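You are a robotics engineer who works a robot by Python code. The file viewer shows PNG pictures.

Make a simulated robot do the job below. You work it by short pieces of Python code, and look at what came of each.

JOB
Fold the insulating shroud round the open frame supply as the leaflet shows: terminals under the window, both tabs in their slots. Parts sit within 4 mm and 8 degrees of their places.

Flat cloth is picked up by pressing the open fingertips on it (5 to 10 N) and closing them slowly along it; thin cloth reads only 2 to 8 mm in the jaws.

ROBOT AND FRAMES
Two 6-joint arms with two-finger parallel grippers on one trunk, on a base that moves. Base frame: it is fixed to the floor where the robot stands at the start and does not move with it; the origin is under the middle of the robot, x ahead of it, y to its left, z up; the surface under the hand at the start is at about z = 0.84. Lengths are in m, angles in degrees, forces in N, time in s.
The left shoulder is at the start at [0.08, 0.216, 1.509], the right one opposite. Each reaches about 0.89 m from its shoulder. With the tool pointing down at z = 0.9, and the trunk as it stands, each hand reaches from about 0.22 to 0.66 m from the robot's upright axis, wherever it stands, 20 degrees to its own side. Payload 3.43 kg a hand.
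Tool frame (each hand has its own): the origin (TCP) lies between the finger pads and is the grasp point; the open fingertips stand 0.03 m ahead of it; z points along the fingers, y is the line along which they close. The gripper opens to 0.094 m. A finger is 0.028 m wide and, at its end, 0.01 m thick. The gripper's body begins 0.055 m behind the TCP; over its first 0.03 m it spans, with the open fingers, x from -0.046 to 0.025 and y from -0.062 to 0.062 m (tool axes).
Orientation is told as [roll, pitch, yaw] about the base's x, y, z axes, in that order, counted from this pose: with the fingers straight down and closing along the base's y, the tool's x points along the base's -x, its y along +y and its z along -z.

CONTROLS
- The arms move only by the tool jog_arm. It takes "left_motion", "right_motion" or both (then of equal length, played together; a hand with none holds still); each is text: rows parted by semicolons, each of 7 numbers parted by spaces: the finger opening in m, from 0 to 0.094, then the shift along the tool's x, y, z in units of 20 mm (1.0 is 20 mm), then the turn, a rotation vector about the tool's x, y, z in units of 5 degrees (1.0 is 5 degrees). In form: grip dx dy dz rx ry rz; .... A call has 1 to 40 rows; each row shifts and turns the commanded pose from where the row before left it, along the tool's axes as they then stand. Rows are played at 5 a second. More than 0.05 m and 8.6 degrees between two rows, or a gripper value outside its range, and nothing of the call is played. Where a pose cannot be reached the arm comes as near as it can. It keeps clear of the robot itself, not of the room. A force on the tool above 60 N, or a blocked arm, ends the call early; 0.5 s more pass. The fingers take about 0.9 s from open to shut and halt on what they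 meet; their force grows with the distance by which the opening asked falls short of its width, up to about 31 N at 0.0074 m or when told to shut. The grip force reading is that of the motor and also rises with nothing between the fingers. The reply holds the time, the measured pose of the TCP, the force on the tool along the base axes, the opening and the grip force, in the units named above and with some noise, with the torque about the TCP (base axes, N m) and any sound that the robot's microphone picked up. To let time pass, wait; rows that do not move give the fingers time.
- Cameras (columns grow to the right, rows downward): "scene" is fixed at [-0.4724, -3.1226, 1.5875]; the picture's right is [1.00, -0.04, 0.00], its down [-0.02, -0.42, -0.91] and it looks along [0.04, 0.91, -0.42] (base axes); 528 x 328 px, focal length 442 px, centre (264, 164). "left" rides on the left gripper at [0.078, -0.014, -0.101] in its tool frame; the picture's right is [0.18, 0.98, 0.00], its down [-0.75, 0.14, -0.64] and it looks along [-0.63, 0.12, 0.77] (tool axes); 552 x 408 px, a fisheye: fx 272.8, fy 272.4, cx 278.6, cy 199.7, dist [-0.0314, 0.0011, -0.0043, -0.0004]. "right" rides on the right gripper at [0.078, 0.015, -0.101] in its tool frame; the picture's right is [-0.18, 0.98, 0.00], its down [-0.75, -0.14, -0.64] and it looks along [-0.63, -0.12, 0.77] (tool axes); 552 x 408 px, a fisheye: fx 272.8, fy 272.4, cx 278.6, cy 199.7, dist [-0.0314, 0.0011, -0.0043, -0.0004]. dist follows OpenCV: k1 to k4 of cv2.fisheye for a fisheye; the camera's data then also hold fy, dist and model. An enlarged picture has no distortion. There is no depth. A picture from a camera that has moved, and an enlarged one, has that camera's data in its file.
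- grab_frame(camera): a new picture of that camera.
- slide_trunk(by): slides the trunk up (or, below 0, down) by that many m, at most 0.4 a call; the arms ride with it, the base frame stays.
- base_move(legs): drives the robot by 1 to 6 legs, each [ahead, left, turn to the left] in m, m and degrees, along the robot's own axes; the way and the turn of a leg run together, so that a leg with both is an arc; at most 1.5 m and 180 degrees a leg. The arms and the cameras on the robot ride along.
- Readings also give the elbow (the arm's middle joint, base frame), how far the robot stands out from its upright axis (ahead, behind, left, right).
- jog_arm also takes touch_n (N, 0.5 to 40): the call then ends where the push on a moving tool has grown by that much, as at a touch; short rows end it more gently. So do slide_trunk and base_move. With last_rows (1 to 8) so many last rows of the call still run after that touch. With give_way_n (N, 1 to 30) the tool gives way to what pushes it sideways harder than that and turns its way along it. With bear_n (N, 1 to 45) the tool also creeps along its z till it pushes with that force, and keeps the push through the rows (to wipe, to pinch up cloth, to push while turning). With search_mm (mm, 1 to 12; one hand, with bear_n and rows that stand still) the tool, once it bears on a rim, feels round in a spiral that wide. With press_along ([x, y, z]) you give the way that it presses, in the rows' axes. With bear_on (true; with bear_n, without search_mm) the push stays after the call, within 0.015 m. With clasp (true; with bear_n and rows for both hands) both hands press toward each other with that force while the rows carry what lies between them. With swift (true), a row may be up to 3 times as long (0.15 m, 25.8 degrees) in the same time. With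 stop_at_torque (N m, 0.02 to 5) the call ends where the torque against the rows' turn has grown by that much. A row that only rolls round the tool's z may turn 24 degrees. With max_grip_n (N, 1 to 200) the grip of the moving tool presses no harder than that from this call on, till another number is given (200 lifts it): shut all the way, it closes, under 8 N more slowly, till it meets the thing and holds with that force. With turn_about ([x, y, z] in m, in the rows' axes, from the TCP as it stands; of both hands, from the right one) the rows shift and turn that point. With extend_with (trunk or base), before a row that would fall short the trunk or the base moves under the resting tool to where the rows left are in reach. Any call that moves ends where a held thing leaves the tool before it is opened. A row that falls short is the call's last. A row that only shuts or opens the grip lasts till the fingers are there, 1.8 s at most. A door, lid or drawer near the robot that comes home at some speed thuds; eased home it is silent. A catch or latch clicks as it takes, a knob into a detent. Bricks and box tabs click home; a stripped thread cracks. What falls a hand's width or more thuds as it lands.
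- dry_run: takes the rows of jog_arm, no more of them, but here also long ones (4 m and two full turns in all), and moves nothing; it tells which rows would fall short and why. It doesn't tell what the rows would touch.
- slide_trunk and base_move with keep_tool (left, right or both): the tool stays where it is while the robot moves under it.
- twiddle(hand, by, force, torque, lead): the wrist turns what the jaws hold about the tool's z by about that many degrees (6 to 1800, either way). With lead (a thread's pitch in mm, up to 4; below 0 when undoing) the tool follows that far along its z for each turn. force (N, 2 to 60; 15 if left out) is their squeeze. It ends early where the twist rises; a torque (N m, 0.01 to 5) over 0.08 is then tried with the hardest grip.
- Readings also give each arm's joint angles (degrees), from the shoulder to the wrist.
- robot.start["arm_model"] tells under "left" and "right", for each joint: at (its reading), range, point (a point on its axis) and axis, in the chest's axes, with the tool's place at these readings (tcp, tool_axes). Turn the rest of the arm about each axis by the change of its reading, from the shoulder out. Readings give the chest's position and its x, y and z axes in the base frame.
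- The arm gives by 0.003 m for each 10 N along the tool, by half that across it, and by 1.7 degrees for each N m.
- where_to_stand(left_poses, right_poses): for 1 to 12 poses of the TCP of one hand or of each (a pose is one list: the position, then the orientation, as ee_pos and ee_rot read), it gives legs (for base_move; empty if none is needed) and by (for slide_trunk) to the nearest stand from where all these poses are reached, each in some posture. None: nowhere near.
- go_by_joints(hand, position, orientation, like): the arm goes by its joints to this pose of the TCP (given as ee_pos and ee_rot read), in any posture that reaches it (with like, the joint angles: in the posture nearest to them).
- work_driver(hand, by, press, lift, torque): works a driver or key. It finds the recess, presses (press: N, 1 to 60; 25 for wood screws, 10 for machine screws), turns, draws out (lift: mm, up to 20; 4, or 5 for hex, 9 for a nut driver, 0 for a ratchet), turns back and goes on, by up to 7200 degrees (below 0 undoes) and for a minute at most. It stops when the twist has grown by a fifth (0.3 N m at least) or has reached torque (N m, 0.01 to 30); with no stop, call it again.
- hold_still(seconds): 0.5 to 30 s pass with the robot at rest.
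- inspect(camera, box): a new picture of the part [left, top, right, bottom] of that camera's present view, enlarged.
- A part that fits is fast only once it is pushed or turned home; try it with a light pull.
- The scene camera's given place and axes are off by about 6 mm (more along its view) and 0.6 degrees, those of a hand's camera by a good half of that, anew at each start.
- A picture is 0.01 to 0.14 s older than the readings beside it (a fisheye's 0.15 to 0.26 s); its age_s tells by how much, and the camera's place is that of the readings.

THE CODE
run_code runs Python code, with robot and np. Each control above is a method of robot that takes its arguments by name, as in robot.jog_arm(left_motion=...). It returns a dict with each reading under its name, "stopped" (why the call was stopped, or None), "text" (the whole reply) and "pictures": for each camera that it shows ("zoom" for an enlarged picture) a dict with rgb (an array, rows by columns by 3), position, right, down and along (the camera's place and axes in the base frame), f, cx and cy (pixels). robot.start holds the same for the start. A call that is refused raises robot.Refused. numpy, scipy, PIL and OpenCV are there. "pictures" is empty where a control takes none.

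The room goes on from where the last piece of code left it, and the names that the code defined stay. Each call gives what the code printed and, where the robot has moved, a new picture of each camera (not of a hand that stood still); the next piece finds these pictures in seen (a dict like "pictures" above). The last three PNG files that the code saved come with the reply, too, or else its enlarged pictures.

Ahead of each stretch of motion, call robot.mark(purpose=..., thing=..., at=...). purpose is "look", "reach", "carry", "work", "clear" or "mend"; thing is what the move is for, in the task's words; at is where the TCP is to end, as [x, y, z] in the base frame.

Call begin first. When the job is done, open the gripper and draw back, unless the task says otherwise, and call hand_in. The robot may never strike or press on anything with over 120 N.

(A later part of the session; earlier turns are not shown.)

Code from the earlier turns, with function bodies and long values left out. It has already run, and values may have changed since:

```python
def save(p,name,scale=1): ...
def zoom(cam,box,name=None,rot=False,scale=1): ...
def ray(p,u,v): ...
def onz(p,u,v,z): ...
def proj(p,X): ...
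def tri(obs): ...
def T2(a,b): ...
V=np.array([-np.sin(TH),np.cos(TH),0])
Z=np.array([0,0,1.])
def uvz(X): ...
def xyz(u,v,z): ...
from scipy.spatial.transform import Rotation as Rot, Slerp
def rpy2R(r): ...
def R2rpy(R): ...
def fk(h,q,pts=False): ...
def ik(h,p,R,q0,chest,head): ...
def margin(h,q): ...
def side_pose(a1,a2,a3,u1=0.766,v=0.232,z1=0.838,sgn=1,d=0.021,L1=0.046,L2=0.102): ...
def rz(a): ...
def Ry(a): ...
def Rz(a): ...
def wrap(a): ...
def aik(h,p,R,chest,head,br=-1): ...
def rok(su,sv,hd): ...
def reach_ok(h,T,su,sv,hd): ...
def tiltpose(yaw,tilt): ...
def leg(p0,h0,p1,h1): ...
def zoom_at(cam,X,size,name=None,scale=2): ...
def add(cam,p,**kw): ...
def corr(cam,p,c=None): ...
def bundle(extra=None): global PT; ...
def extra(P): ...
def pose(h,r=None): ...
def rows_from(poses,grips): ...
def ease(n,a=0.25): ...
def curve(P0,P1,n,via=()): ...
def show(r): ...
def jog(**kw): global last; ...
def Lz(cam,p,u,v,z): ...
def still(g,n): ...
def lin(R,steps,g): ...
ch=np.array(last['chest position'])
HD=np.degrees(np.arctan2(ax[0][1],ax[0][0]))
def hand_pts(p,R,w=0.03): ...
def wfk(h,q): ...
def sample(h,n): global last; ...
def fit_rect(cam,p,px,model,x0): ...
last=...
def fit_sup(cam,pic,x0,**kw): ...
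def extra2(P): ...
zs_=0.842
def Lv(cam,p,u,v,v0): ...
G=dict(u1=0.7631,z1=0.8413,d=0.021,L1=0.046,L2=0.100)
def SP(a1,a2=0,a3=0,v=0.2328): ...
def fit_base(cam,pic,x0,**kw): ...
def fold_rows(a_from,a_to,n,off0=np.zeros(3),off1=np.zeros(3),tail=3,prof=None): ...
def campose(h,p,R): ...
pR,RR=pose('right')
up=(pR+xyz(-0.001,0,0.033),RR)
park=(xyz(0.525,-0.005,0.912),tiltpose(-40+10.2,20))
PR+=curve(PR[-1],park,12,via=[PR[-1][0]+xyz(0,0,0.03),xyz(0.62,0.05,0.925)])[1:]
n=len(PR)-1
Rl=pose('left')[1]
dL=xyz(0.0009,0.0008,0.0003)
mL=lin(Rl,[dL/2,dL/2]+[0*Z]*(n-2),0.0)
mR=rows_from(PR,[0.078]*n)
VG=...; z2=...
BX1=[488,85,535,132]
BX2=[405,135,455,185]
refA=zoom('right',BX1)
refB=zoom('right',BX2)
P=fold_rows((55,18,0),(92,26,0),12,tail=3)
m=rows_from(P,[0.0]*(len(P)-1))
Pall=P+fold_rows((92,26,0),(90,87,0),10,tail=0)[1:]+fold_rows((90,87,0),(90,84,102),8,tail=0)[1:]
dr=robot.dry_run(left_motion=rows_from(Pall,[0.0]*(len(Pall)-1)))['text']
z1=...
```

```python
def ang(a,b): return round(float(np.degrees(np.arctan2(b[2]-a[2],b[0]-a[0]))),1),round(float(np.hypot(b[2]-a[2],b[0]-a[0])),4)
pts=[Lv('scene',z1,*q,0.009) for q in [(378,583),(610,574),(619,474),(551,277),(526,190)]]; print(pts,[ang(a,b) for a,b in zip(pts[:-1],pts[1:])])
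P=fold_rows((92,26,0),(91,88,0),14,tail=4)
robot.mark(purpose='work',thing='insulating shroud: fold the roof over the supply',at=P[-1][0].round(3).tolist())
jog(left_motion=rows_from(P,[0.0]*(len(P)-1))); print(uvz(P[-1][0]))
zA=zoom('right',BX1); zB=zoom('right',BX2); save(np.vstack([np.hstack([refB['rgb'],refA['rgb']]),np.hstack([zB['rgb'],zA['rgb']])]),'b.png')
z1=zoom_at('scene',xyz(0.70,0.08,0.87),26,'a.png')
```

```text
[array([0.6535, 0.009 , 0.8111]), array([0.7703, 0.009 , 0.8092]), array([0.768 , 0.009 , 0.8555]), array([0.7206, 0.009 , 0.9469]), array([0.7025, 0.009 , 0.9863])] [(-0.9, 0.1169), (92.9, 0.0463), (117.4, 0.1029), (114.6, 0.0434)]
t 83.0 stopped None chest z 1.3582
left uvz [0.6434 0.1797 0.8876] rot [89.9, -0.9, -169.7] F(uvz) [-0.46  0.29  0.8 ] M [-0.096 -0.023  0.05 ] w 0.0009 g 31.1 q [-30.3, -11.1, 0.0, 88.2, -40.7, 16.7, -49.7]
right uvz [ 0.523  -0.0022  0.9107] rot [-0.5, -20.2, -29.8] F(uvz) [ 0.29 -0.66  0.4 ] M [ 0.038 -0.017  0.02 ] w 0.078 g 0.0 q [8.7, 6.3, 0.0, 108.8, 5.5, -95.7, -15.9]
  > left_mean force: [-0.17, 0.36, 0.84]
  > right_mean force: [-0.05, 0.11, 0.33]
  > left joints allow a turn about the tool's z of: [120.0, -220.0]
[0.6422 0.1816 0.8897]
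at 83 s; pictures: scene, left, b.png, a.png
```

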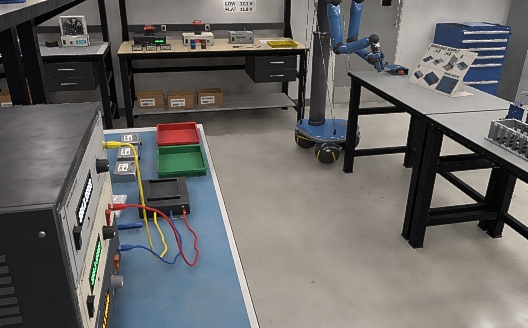

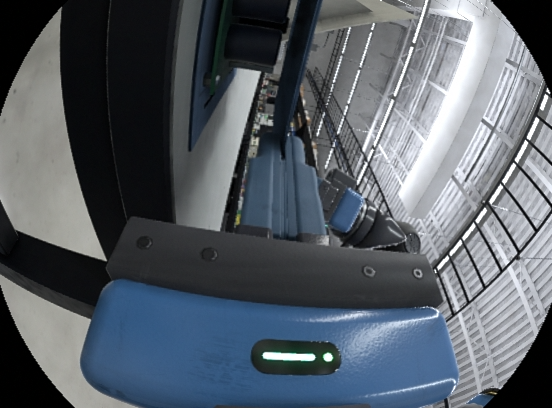

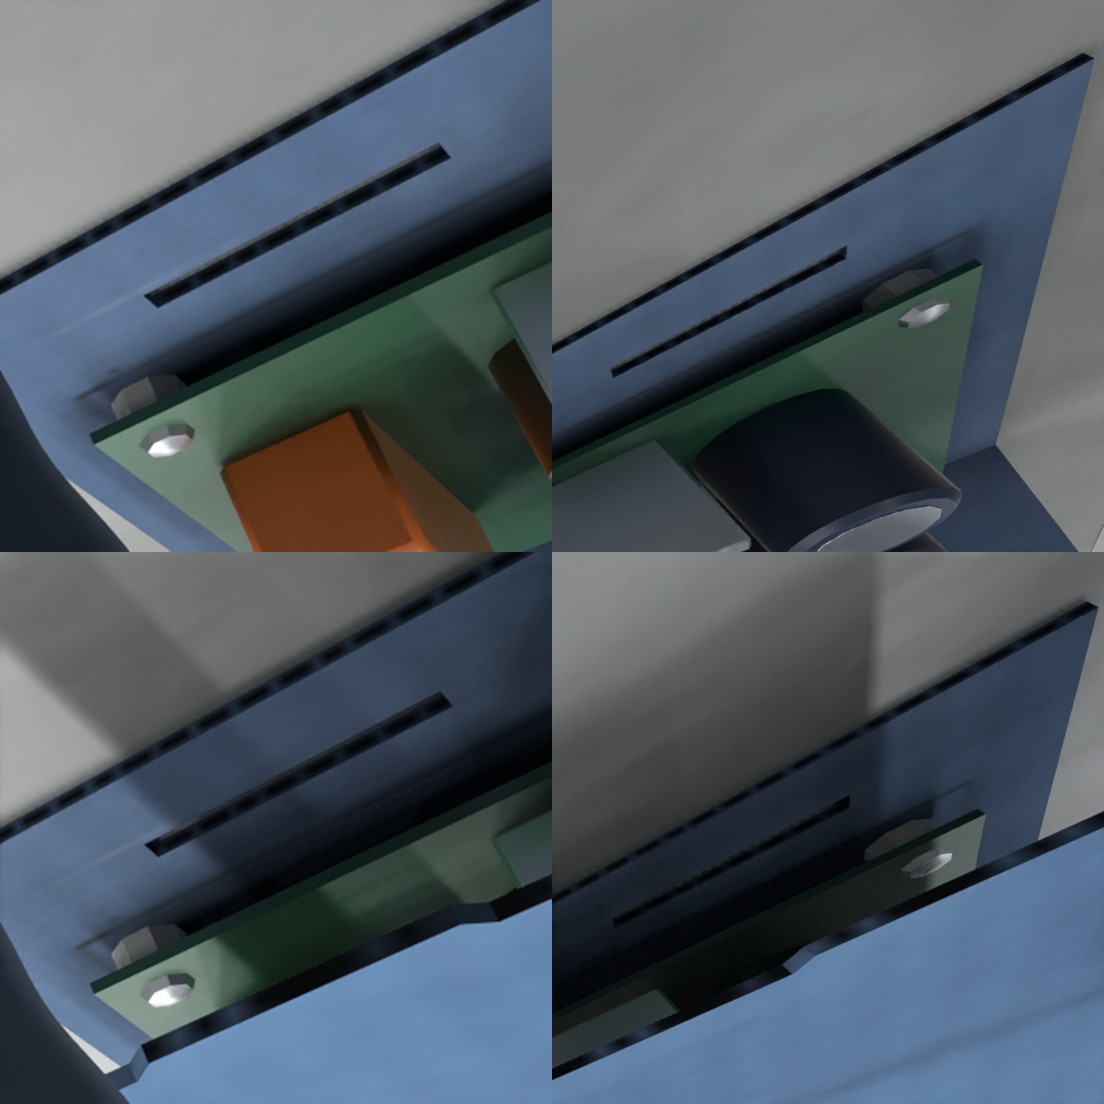

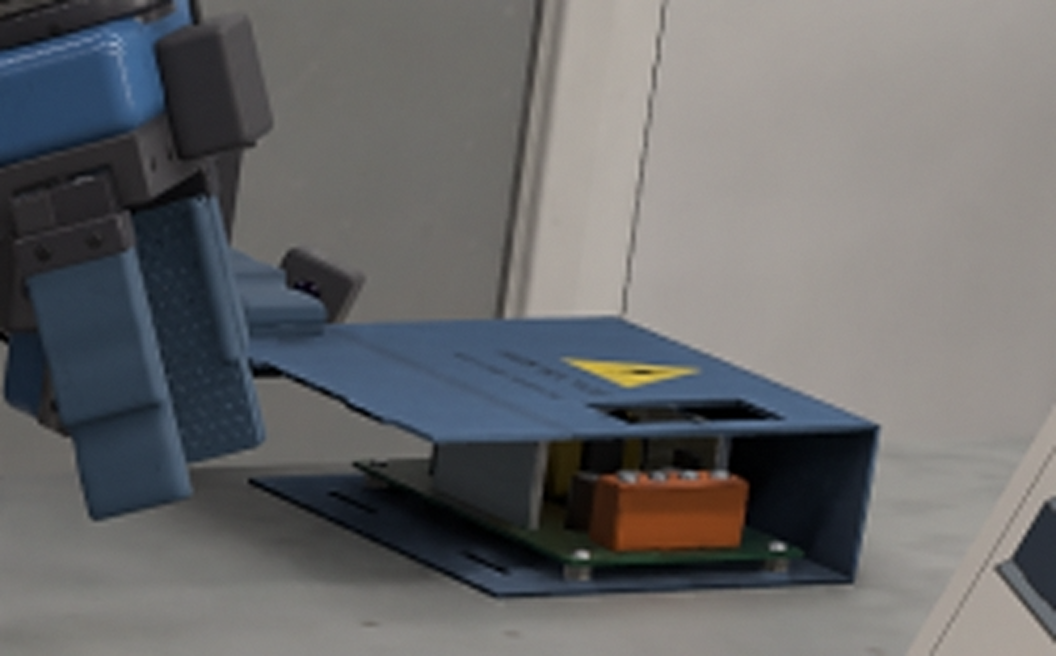

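```python
P=fold_rows((91,88,0),(90,85,100),17,tail=4)
robot.mark(purpose='work',thing='insulating shroud: fold the tab wall down into the slots',at=SP(90,90,90,v=VG)[0].round(3).tolist())
jog(left_motion=rows_from(P,[0.0]*(len(P)-1))); print(uvz(P[-1][0]))
zA=zoom('right',BX1); zB=zoom('right',BX2); save(np.hstack([zB['rgb'],zA['rgb']]),'b.png')
z1=zoom_at('scene',xyz(0.70,0.08,0.87),26,'a.png')
z3=zoom('left',[190,130,370,260],'c.png',scale=2)
```

```text
t 87.3 stopped None chest z 1.3582
left uvz [0.6645 0.1822 0.8747] rot [-89.6, 84.7, 10.5] F(uvz) [-0.93  0.47  0.2 ] M [-0.178  0.083  0.02 ] w 0.0009 g 30.8 q [-25.2, -9.5, 0.0, 84.1, -47.2, 22.1, -140.2]
right uvz [ 0.523  -0.0022  0.9107] rot [-0.5, -20.2, -29.8] F(uvz) [-0.12 -0.08 -0.1 ] M [ 0.    0.   -0.02] w 0.078 g 0.0 q [8.7, 6.3, 0.0, 108.8, 5.5, -95.7, -15.9]
  > left_mean force: [0.24, 0.06, -0.45]
  > right_mean force: [0.39, -0.2, -0.18]
  > left joints allow a turn about the tool's z of: [30.0, -310.0]
[0.6662 0.1816 0.8754]
at 87 s; pictures: scene, left, b.png, a.png, c.png
```

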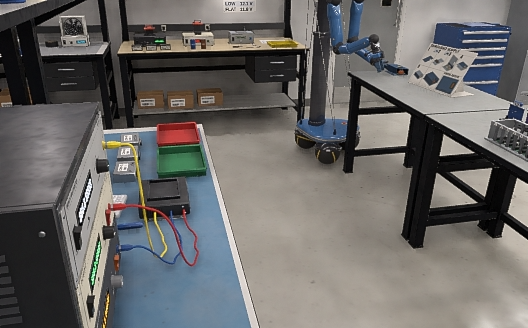

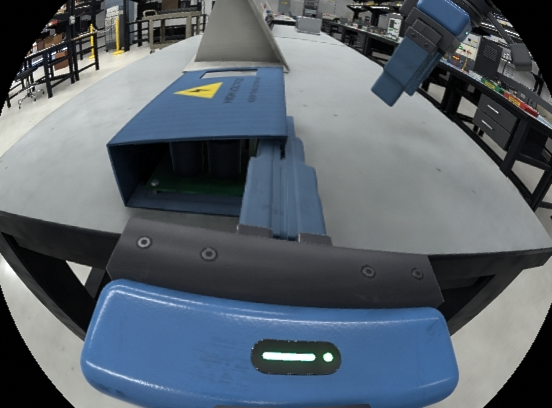

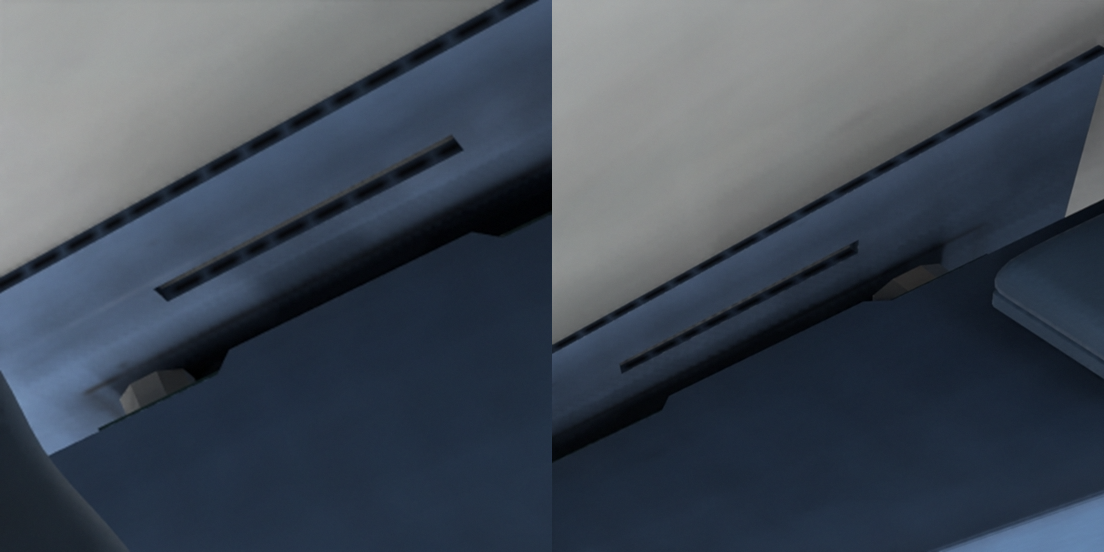

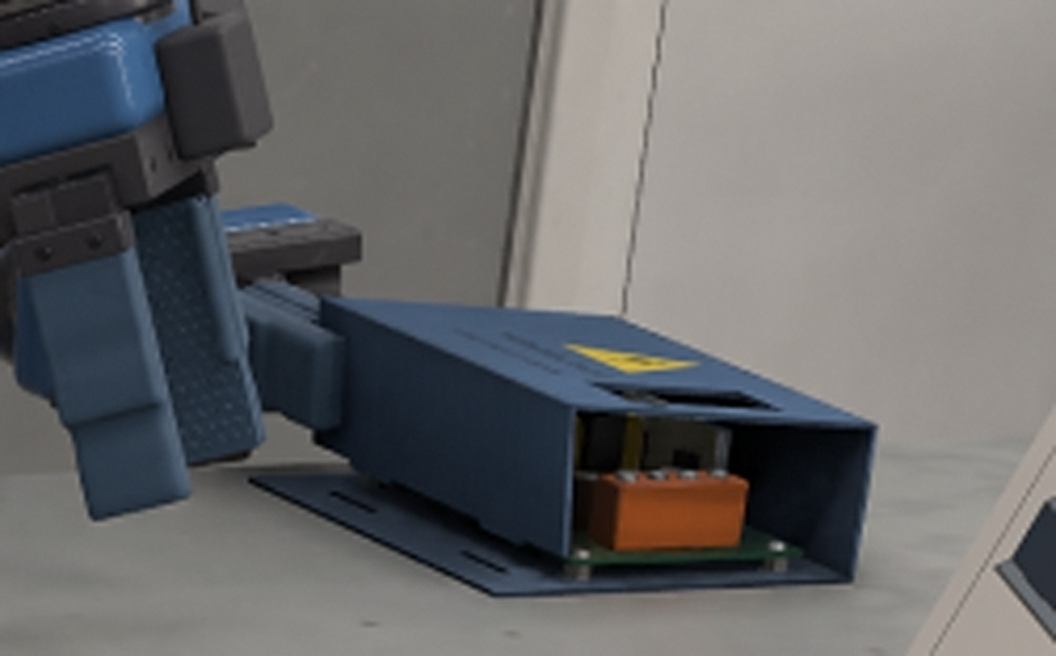

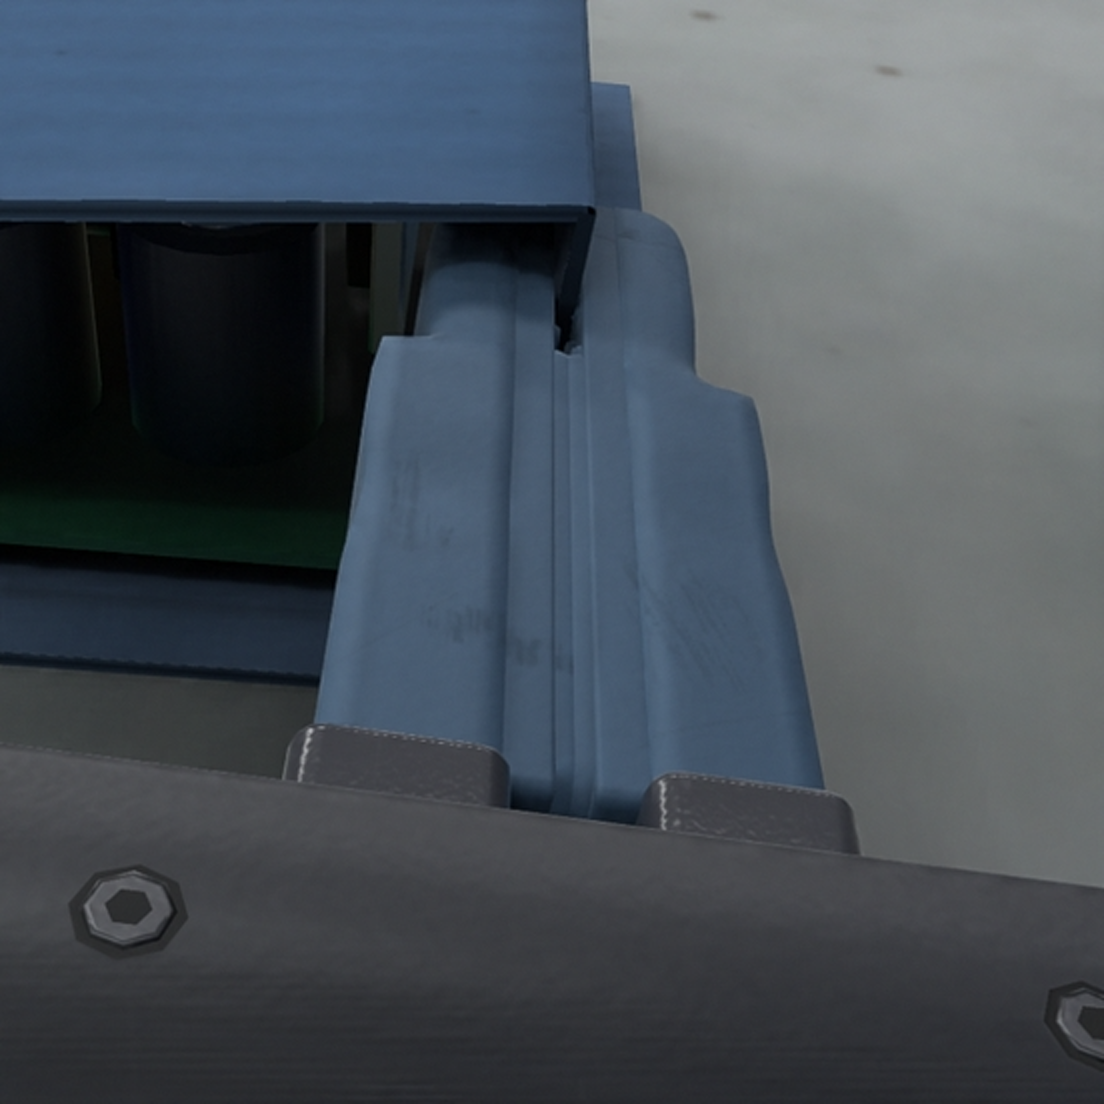

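```python
def L1x(p,u,v,z): return uvz(onz(corr('right',p),u,v,z))
print('slotB',[L1x(zB,*q,zs_) for q in [(153,288),(168,301),(464,148),(452,134)]])
print('slotA',[L1x(zA,q[0]-552,q[1],zs_) for q in [(621,363),(622,373),(858,251),(859,240)]])
for z in (0.8475,0.8485,0.8495):
    print(z,'tabB',[L1x(zB,*q,z) for q in [(229,349),(470,232)]],'tabA',[L1x(zA,q[0]-552,q[1],z) for q in [(667,396),(866,300)]])
pts=[Lv('scene',z1,*q,0.01) for q in [(494,596),(853,581),(874,426),(571,406),(567,559)]]; print(pts,[ang(a,b) for a,b in zip(pts[:-1],pts[1:])])
pL,RL=pose('left'); print('tool axes uvz',[uvz(RL[:,i]) for i in range(3)])
pl_=corr('left',seen['left'])
print([Lv('left',seen['left'],2*q[0],2*q[1],0.1705) for q in [(126,206),(107,145),(287,136)]],Lv('left',z3,588,214,0.1705),Lv('left',z3,0,655,0.1705),Lv('left',z3,318,676,0.1705))
```

```text
slotB [array([0.6626, 0.0328, 0.842 ]), array([0.6665, 0.0328, 0.842 ]), array([0.6662, 0.063 , 0.842 ]), array([0.6627, 0.0629, 0.842 ])]
slotA [array([0.6629, 0.1173, 0.842 ]), array([0.6663, 0.1171, 0.842 ]), array([0.6659, 0.1472, 0.842 ]), array([0.6629, 0.1472, 0.842 ])]
0.8475 tabB [array([0.6726, 0.0351, 0.8475]), array([0.6726, 0.0594, 0.8475])] tabA [array([0.6724, 0.1205, 0.8475]), array([0.6727, 0.1456, 0.8475])]
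0.8485 tabB [array([0.6709, 0.0354, 0.8485]), array([0.6709, 0.0596, 0.8485])] tabA [array([0.6707, 0.1202, 0.8485]), array([0.6709, 0.145 , 0.8485])]
0.8495 tabB [array([0.6692, 0.0358, 0.8495]), array([0.6692, 0.0597, 0.8495])] tabA [array([0.669 , 0.1198, 0.8495]), array([0.6692, 0.1445, 0.8495])]
[array([0.6524, 0.01  , 0.8103]), array([0.7699, 0.01  , 0.8088]), array([0.7699, 0.01  , 0.8553]), array([0.6698, 0.01  , 0.8661]), array([0.6748, 0.01  , 0.8203])] [(-0.8, 0.1175), (90.1, 0.0465), (173.9, 0.1006), (-83.8, 0.0461)]
tool axes uvz [array([-0.0924, -0.0005,  0.9957]), array([-0.9957,  0.0018, -0.0924]), array([-0.0017, -1.    , -0.0006])]
[array([0.7602, 0.1705, 0.8409]), array([0.7614, 0.1705, 0.8864]), array([0.6618, 0.1705, 0.896 ])] [0.662  0.1705 0.8955] [0.7158 0.1705 0.8411] [0.6837 0.1705 0.8415]
at 87 s; pictures: none, as the robot has not moved
```

```python
Rv=Rot.from_rotvec(np.radians(5.3)*V).as_matrix()@RL; print(uvz(Rv[:,0]))
P=curve((pL,RL),(pL+xyz(-0.003,-0.0003,-0.0055),Rv),5); P+=[P[-1]]*4
jog(left_motion=rows_from(P,[0.0]*(len(P)-1)))
zA=zoom('right',BX1); zB=zoom('right',BX2); save(np.clip(np.hstack([zB['rgb'],zA['rgb']])*1.6,0,255).astype(np.uint8),'b.png')
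z1=zoom_at('scene',xyz(0.70,0.08,0.87),26,'a.png')
```

```text
[ 0.     -0.0005  1.    ]
t 89.2 stopped None chest z 1.3582
left uvz [0.6631 0.1801 0.8688] rot [-82.3, 89.7, 17.9] F(uvz) [ 0.76 -0.85  0.3 ] M [-0.048  0.07   0.   ] w 0.0009 g 31.0 q [-25.9, -9.2, 0.0, 82.6, -43.7, 22.4, -138.8]
right uvz [ 0.5229 -0.0023  0.9106] rot [-0.5, -20.2, -29.8] F(uvz) [ 0.08 -0.12  0.1 ] M [0.031 0.005 0.01 ] w 0.078 g 0.2 q [8.7, 6.3, 0.0, 108.8, 5.5, -95.7, -15.9]
  > left_mean force: [0.33, -0.03, -0.15]
  > right_mean force: [-0.35, -0.17, -0.26]
  > left joints allow a turn about the tool's z of: [30.0, -310.0]
at 89 s; pictures: scene, left, b.png, a.png
```

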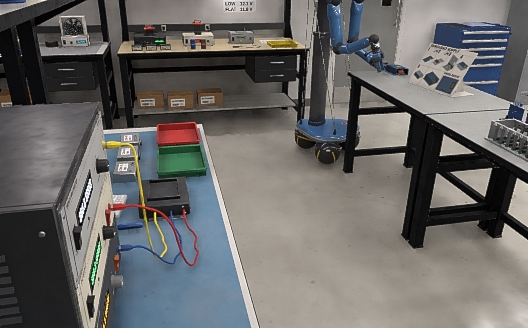

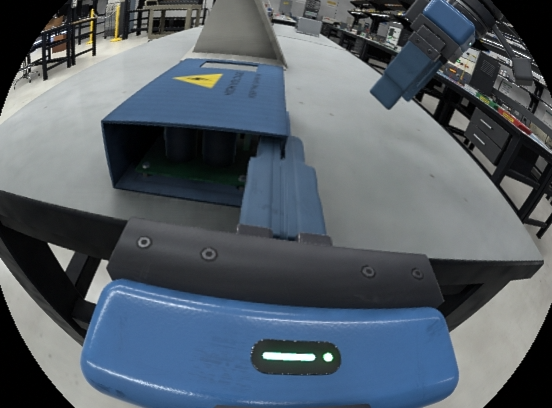

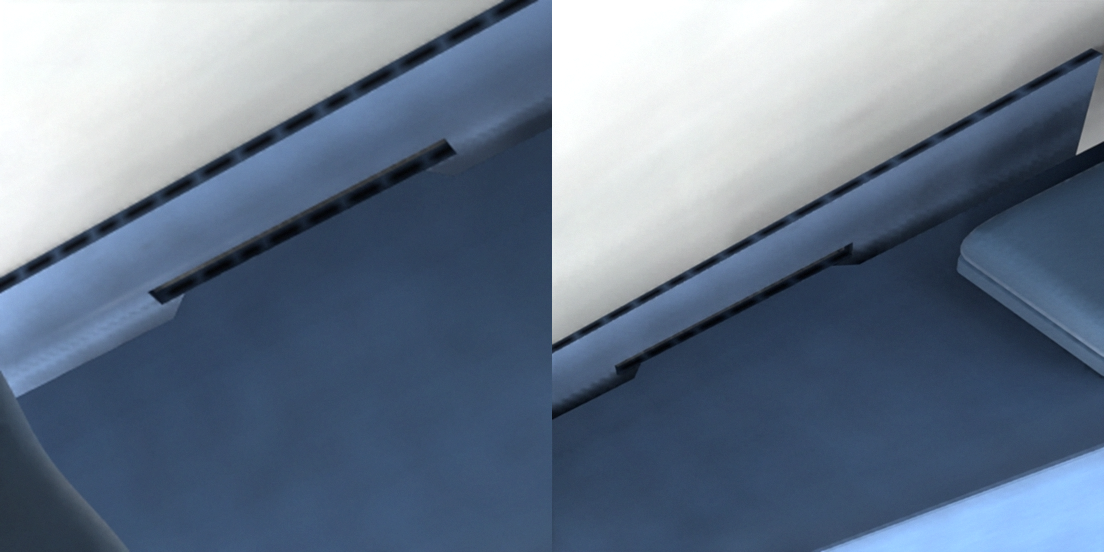

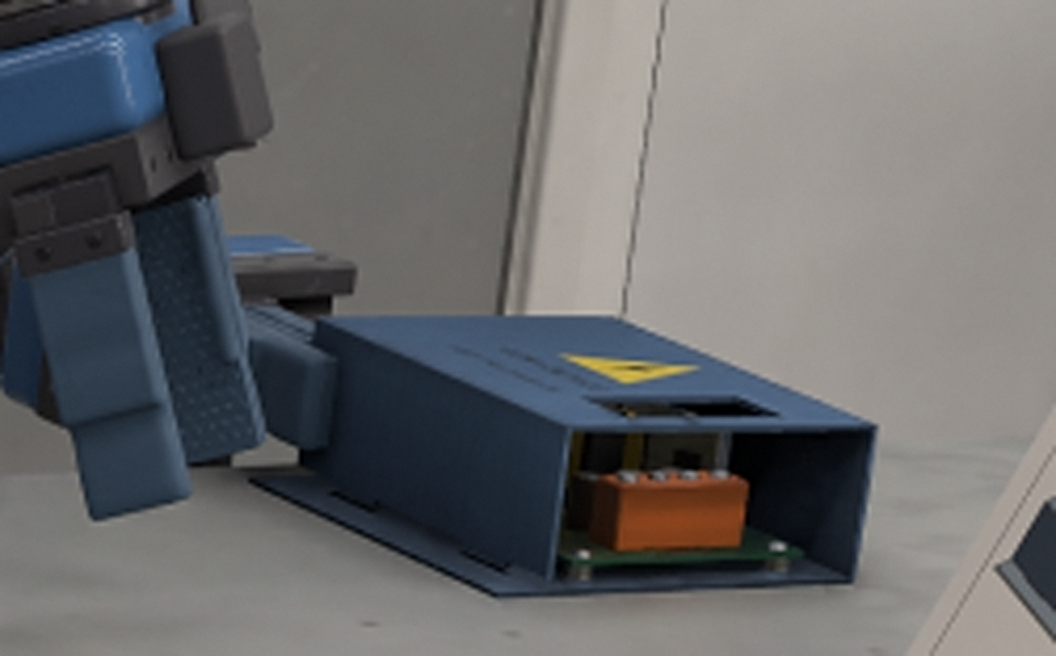

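```python
Rl=pose('left')[1]
jog(left_motion=lin(Rl,[xyz(-0.0005,0,-0.0008),-0.0012*Z,-0.0012*Z,-0.001*Z]+[0*Z]*5,0.0))
def tabs(name='b.png'):
    global zA,zB
    zA=zoom('right',BX1); zB=zoom('right',BX2); save(np.clip(np.hstack([zB['rgb'],zA['rgb']])*1.6,0,255).astype(np.uint8),name)
tabs(); z1=zoom_at('scene',xyz(0.70,0.08,0.87),26,'a.png')
```

```text
t 91.1 stopped None chest z 1.3588
left uvz [0.6628 0.1804 0.8654] rot [-86.1, 89.6, 13.9] F(uvz) [-0.08  2.96  6.3 ] M [ 0.045 -0.201  0.01 ] w 0.0009 g 30.9 q [-25.9, -8.9, 0.0, 81.7, -42.7, 22.7, -139.9]
right uvz [ 0.5228 -0.0016  0.9111] rot [-0.5, -20.2, -29.8] F(uvz) [-0.26 -0.87  0.5 ] M [0.021 0.006 0.01 ] w 0.078 g 0.1 q [8.7, 6.3, 0.0, 108.8, 5.5, -95.7, -15.9]
  > left_mean force: [0.02, 3.32, 5.78]
  > right_mean force: [0.17, -0.19, 0.01]
  > left joints allow a turn about the tool's z of: [30.0, -310.0]
  > heard: click, click
at 91 s; pictures: scene, left, b.png, a.png
```

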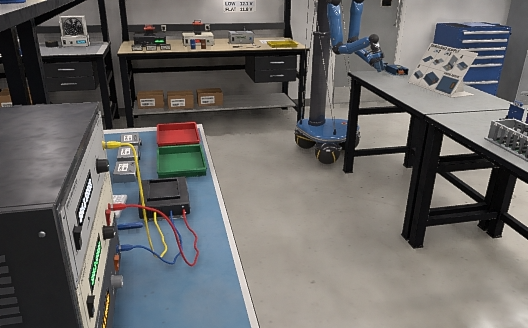

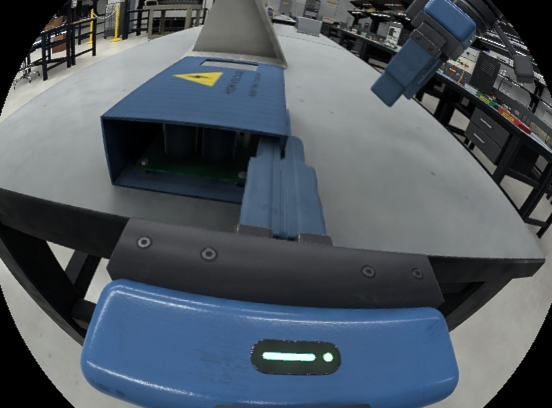

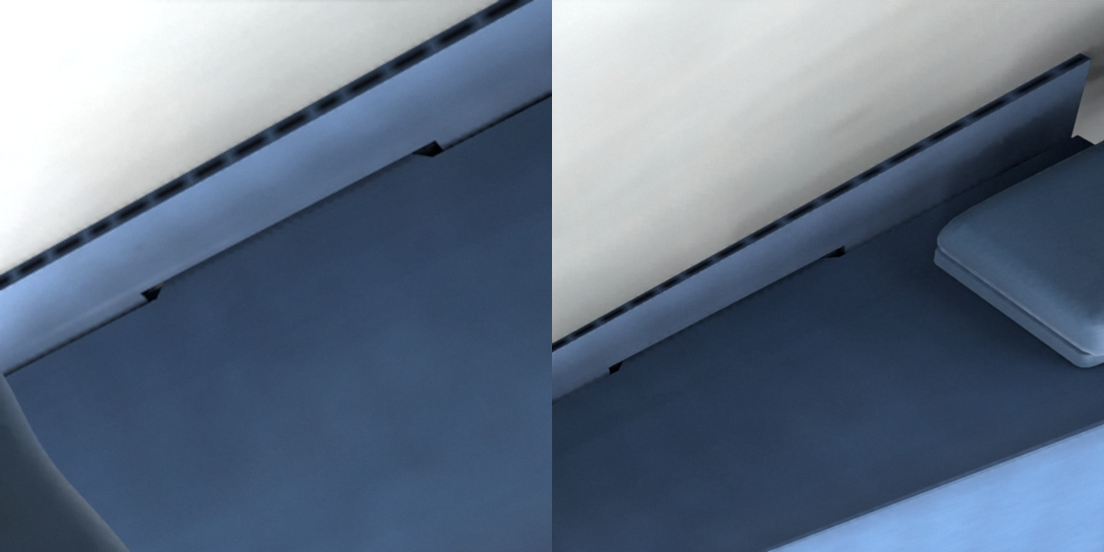

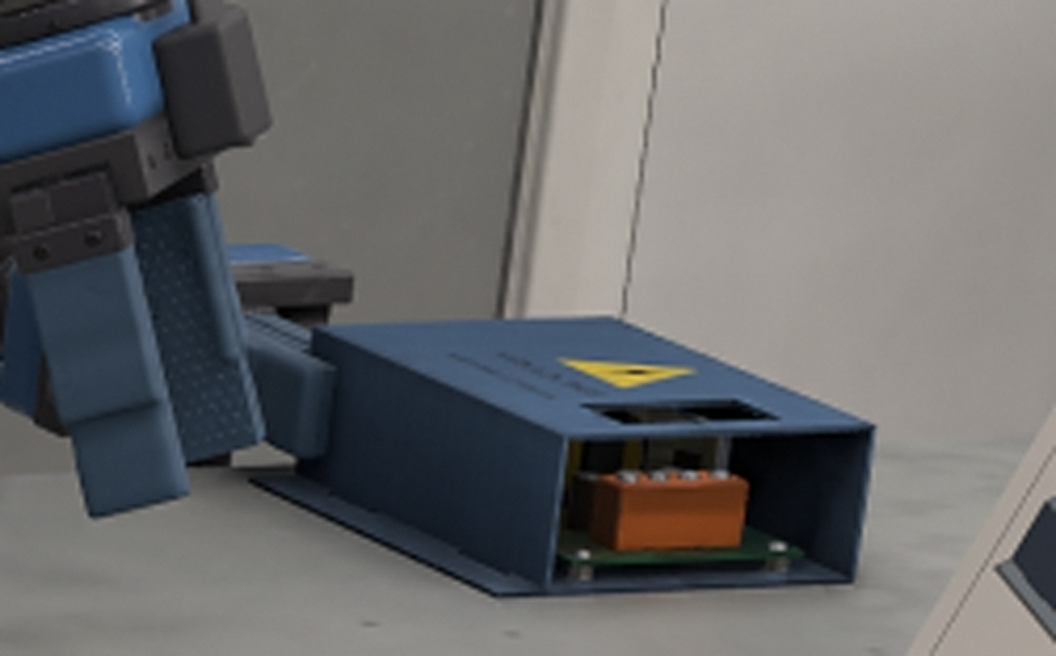

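```python
robot.mark(purpose='work',thing='insulating shroud: try the tabs with a light pull',at=(pose('left')[0]+0.003*Z).round(3).tolist())
jog(left_motion=lin(Rl,[xyz(0,0.0003,0.0012),0.0015*Z,0.0012*Z]+[0*Z]*5,0.0))
tabs(); z1=zoom_at('scene',xyz(0.70,0.08,0.87),26,'a.png')
```

```text
t 92.8 stopped None chest z 1.3583
left uvz [0.6621 0.1812 0.8673] rot [71.0, 89.9, 171.4] F(uvz) [ 0.36  0.85 -1.  ] M [-0.031  0.056  0.11 ] w 0.0009 g 30.8 q [-26.2, -9.1, 0.0, 82.2, -42.5, 22.3, -139.5]
right uvz [ 0.5231 -0.0023  0.9107] rot [-0.5, -20.2, -29.8] F(uvz) [-0.46 -0.32  0.4 ] M [-0.004 -0.02   0.04 ] w 0.078 g 0.1 q [8.7, 6.3, 0.0, 108.8, 5.5, -95.7, -15.9]
  > left_mean force: [0.31, 0.79, -0.43]
  > right_mean force: [0.09, 0.13, -0.23]
  > left joints allow a turn about the tool's z of: [30.0, -310.0]
at 93 s; pictures: scene, left, b.png, a.png
```

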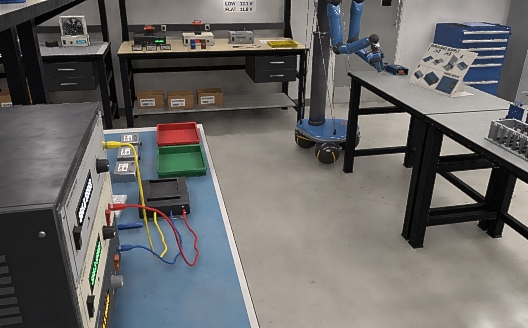

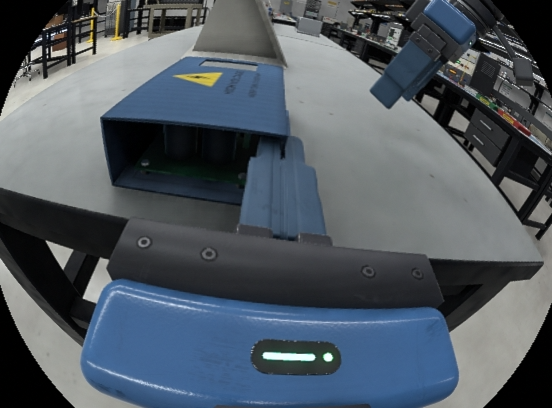

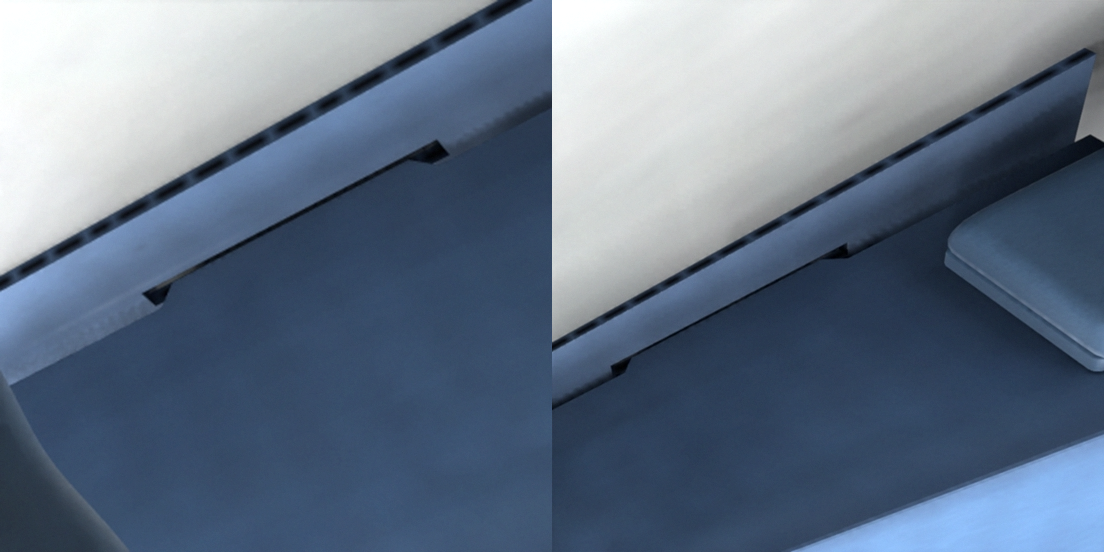

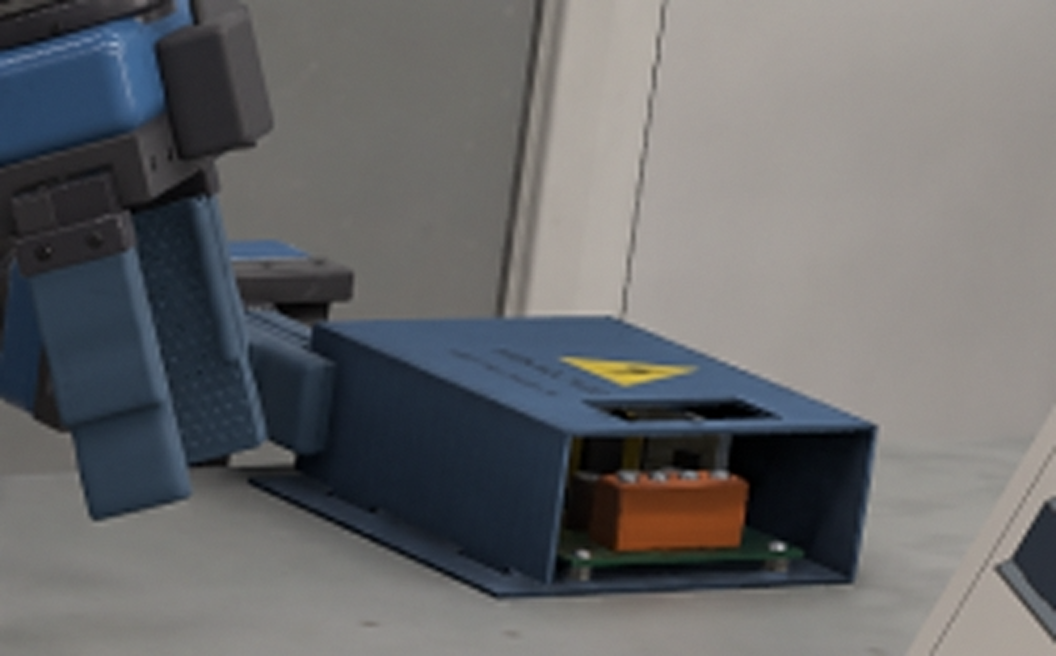

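```python
jog(left_motion=lin(Rl,[0.001*Z,0.001*Z,0.001*Z]+[0*Z]*6,0.0))
tabs(); z1=zoom_at('scene',xyz(0.70,0.08,0.87),26,'a.png')
```

```text
t 94.7 stopped None chest z 1.3583
left uvz [0.6627 0.1802 0.8717] rot [80.7, 89.7, -178.9] F(uvz) [0.43 0.13 0.  ] M [-0.05  0.06  0.02] w 0.0009 g 30.8 q [-26.0, -9.3, 0.0, 83.3, -44.4, 21.8, -137.5]
right uvz [ 0.5229 -0.0023  0.9107] rot [-0.5, -20.2, -29.8] F(uvz) [-0.34  0.37  0.4 ] M [0.023 0.016 0.01 ] w 0.078 g 0.0 q [8.7, 6.3, 0.0, 108.8, 5.5, -95.7, -15.9]
  > left_mean force: [0.05, 0.18, -0.12]
  > right_mean force: [0.13, 0.12, -0.01]
  > left joints allow a turn about the tool's z of: [30.0, -310.0]
at 95 s; pictures: scene, left, b.png, a.png
```

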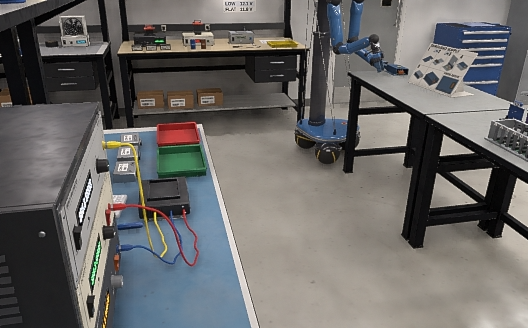

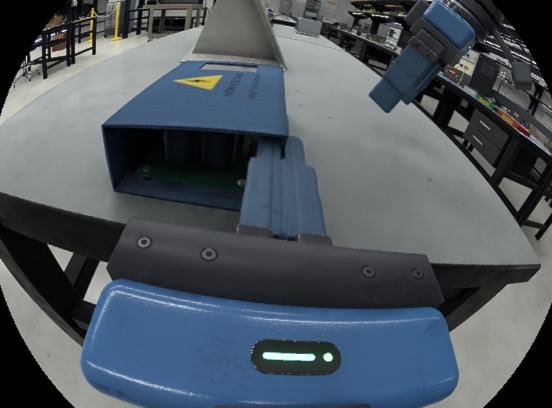

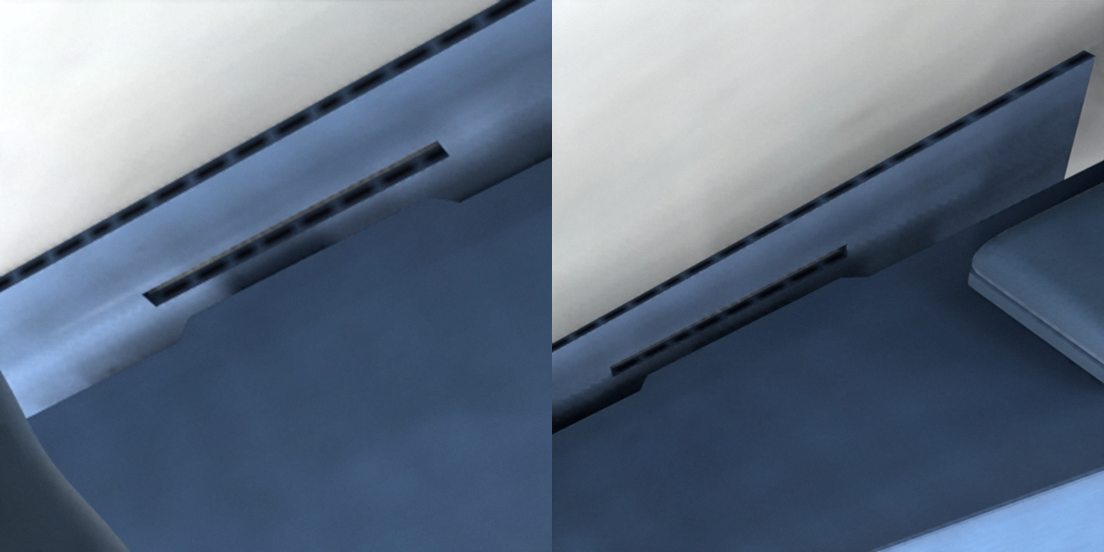

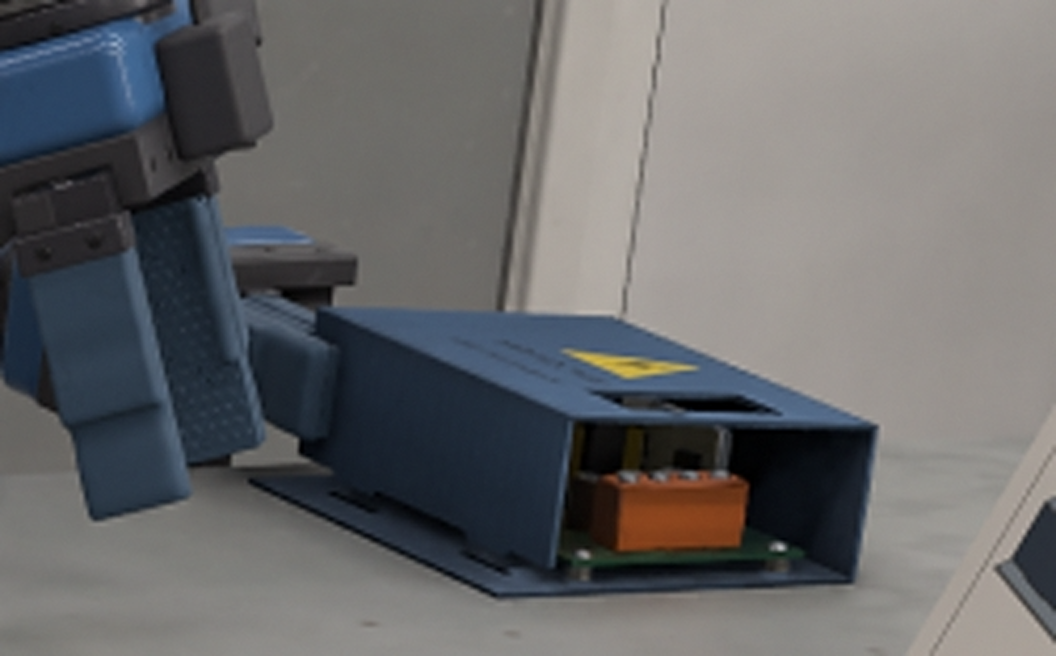

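```python
def step(d,n=7,rot=None):
    global last
    m=lin(Rl,list(d)+[0*Z]*n,0.0); last=robot.jog_arm(left_motion=m)
    print(last['t'],uvz(np.array(last['left_ee_pos'])),'F',uvz(np.array(last['left_mean force'])).round(2),'M',uvz(np.array(last['left_moment'])).round(2),'x',uvz(pose('left')[1][:,0]).round(3),[l for l in last['text'].split('\n') if 'heard' in l],last['stopped'])
    return 'heard' in last['text'],last['left_mean force'][2]
IM=[]
def snap(): IM.append(np.vstack([zoom('right',[420,140,450,165])['rgb'][120:430],zoom('right',[492,97,520,120])['rgb'][120:430]]))
h,fz=step([xyz(0,0.0002,-0.0015),-0.002*Z,-0.0013*Z]); snap()
for i in range(4):
    if h or fz>3: break
    h,fz=step([-0.0007*Z]); snap()
save(np.clip(np.hstack(IM[-3:])*1.6,0,255).astype(np.uint8),'a.png')
```

```text
96.8 [0.6624 0.1816 0.8682] F [ 0.31 -0.07 -0.05] M [-0.13  0.08  0.05] x [ 0.003 -0.001  1.   ] [] None
98.5 [0.6617 0.1814 0.8653] F [-0.53 -0.03  0.41] M [-0.06  0.01  0.06] x [0. 0. 1.] ['heard: click, click'] None
at 99 s; pictures: scene, left, a.png
```

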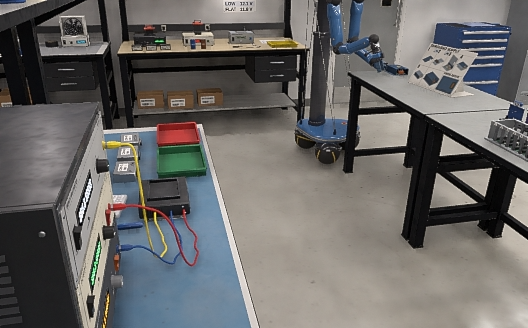

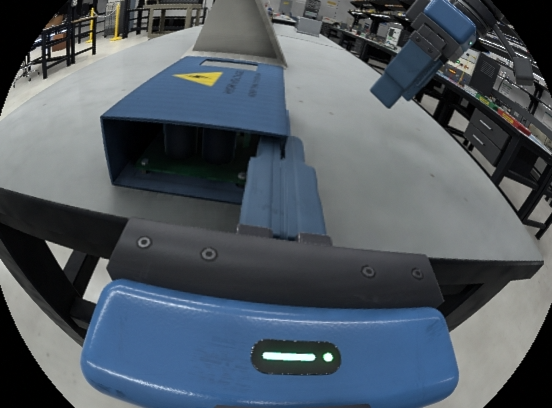

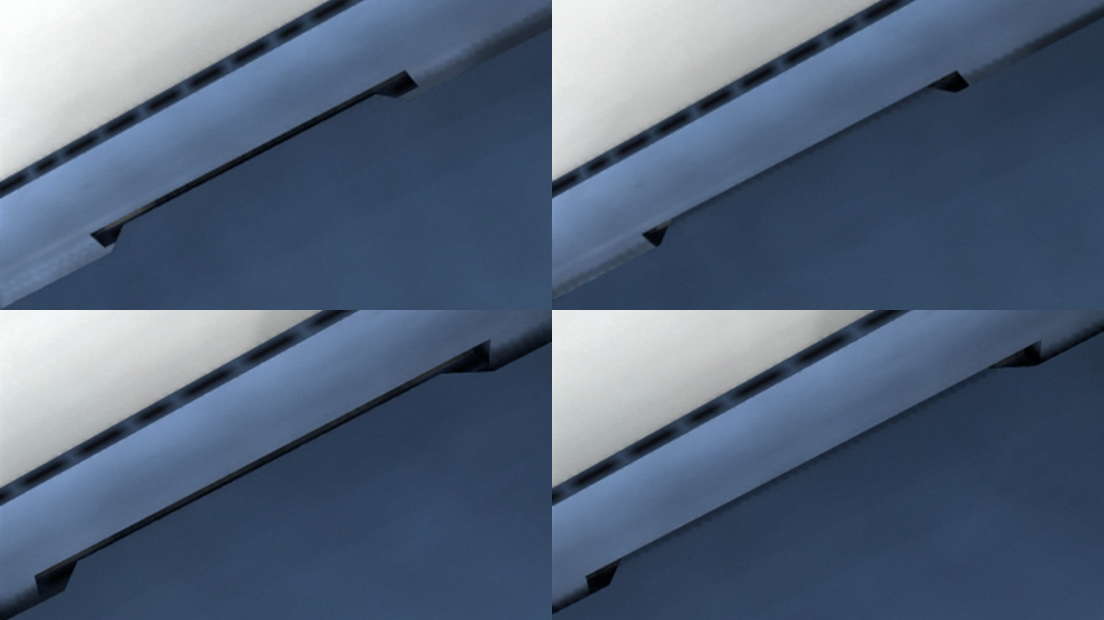

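```python
h,fz=step([-0.001*Z,-0.001*Z],5); snap()
if fz<10: h,fz=step([-(12-fz)*0.00018*Z],5); snap()
save(np.clip(np.hstack(IM[-3:])*1.6,0,255).astype(np.uint8),'a.png')
z1=zoom_at('scene',xyz(0.70,0.08,0.87),26,'b.png')
```

```text
100.0 [0.6616 0.1797 0.8667] F [-0.53  1.03  4.57] M [ 0.06 -0.05  0.05] x [-0.003 -0.001  1.   ] [] None
101.3 [0.6615 0.1797 0.8667] F [2.   1.09 8.08] M [ 0.1  -0.09  0.05] x [-0.002 -0.     1.   ] [] None
at 101 s; pictures: scene, left, a.png, b.png
```

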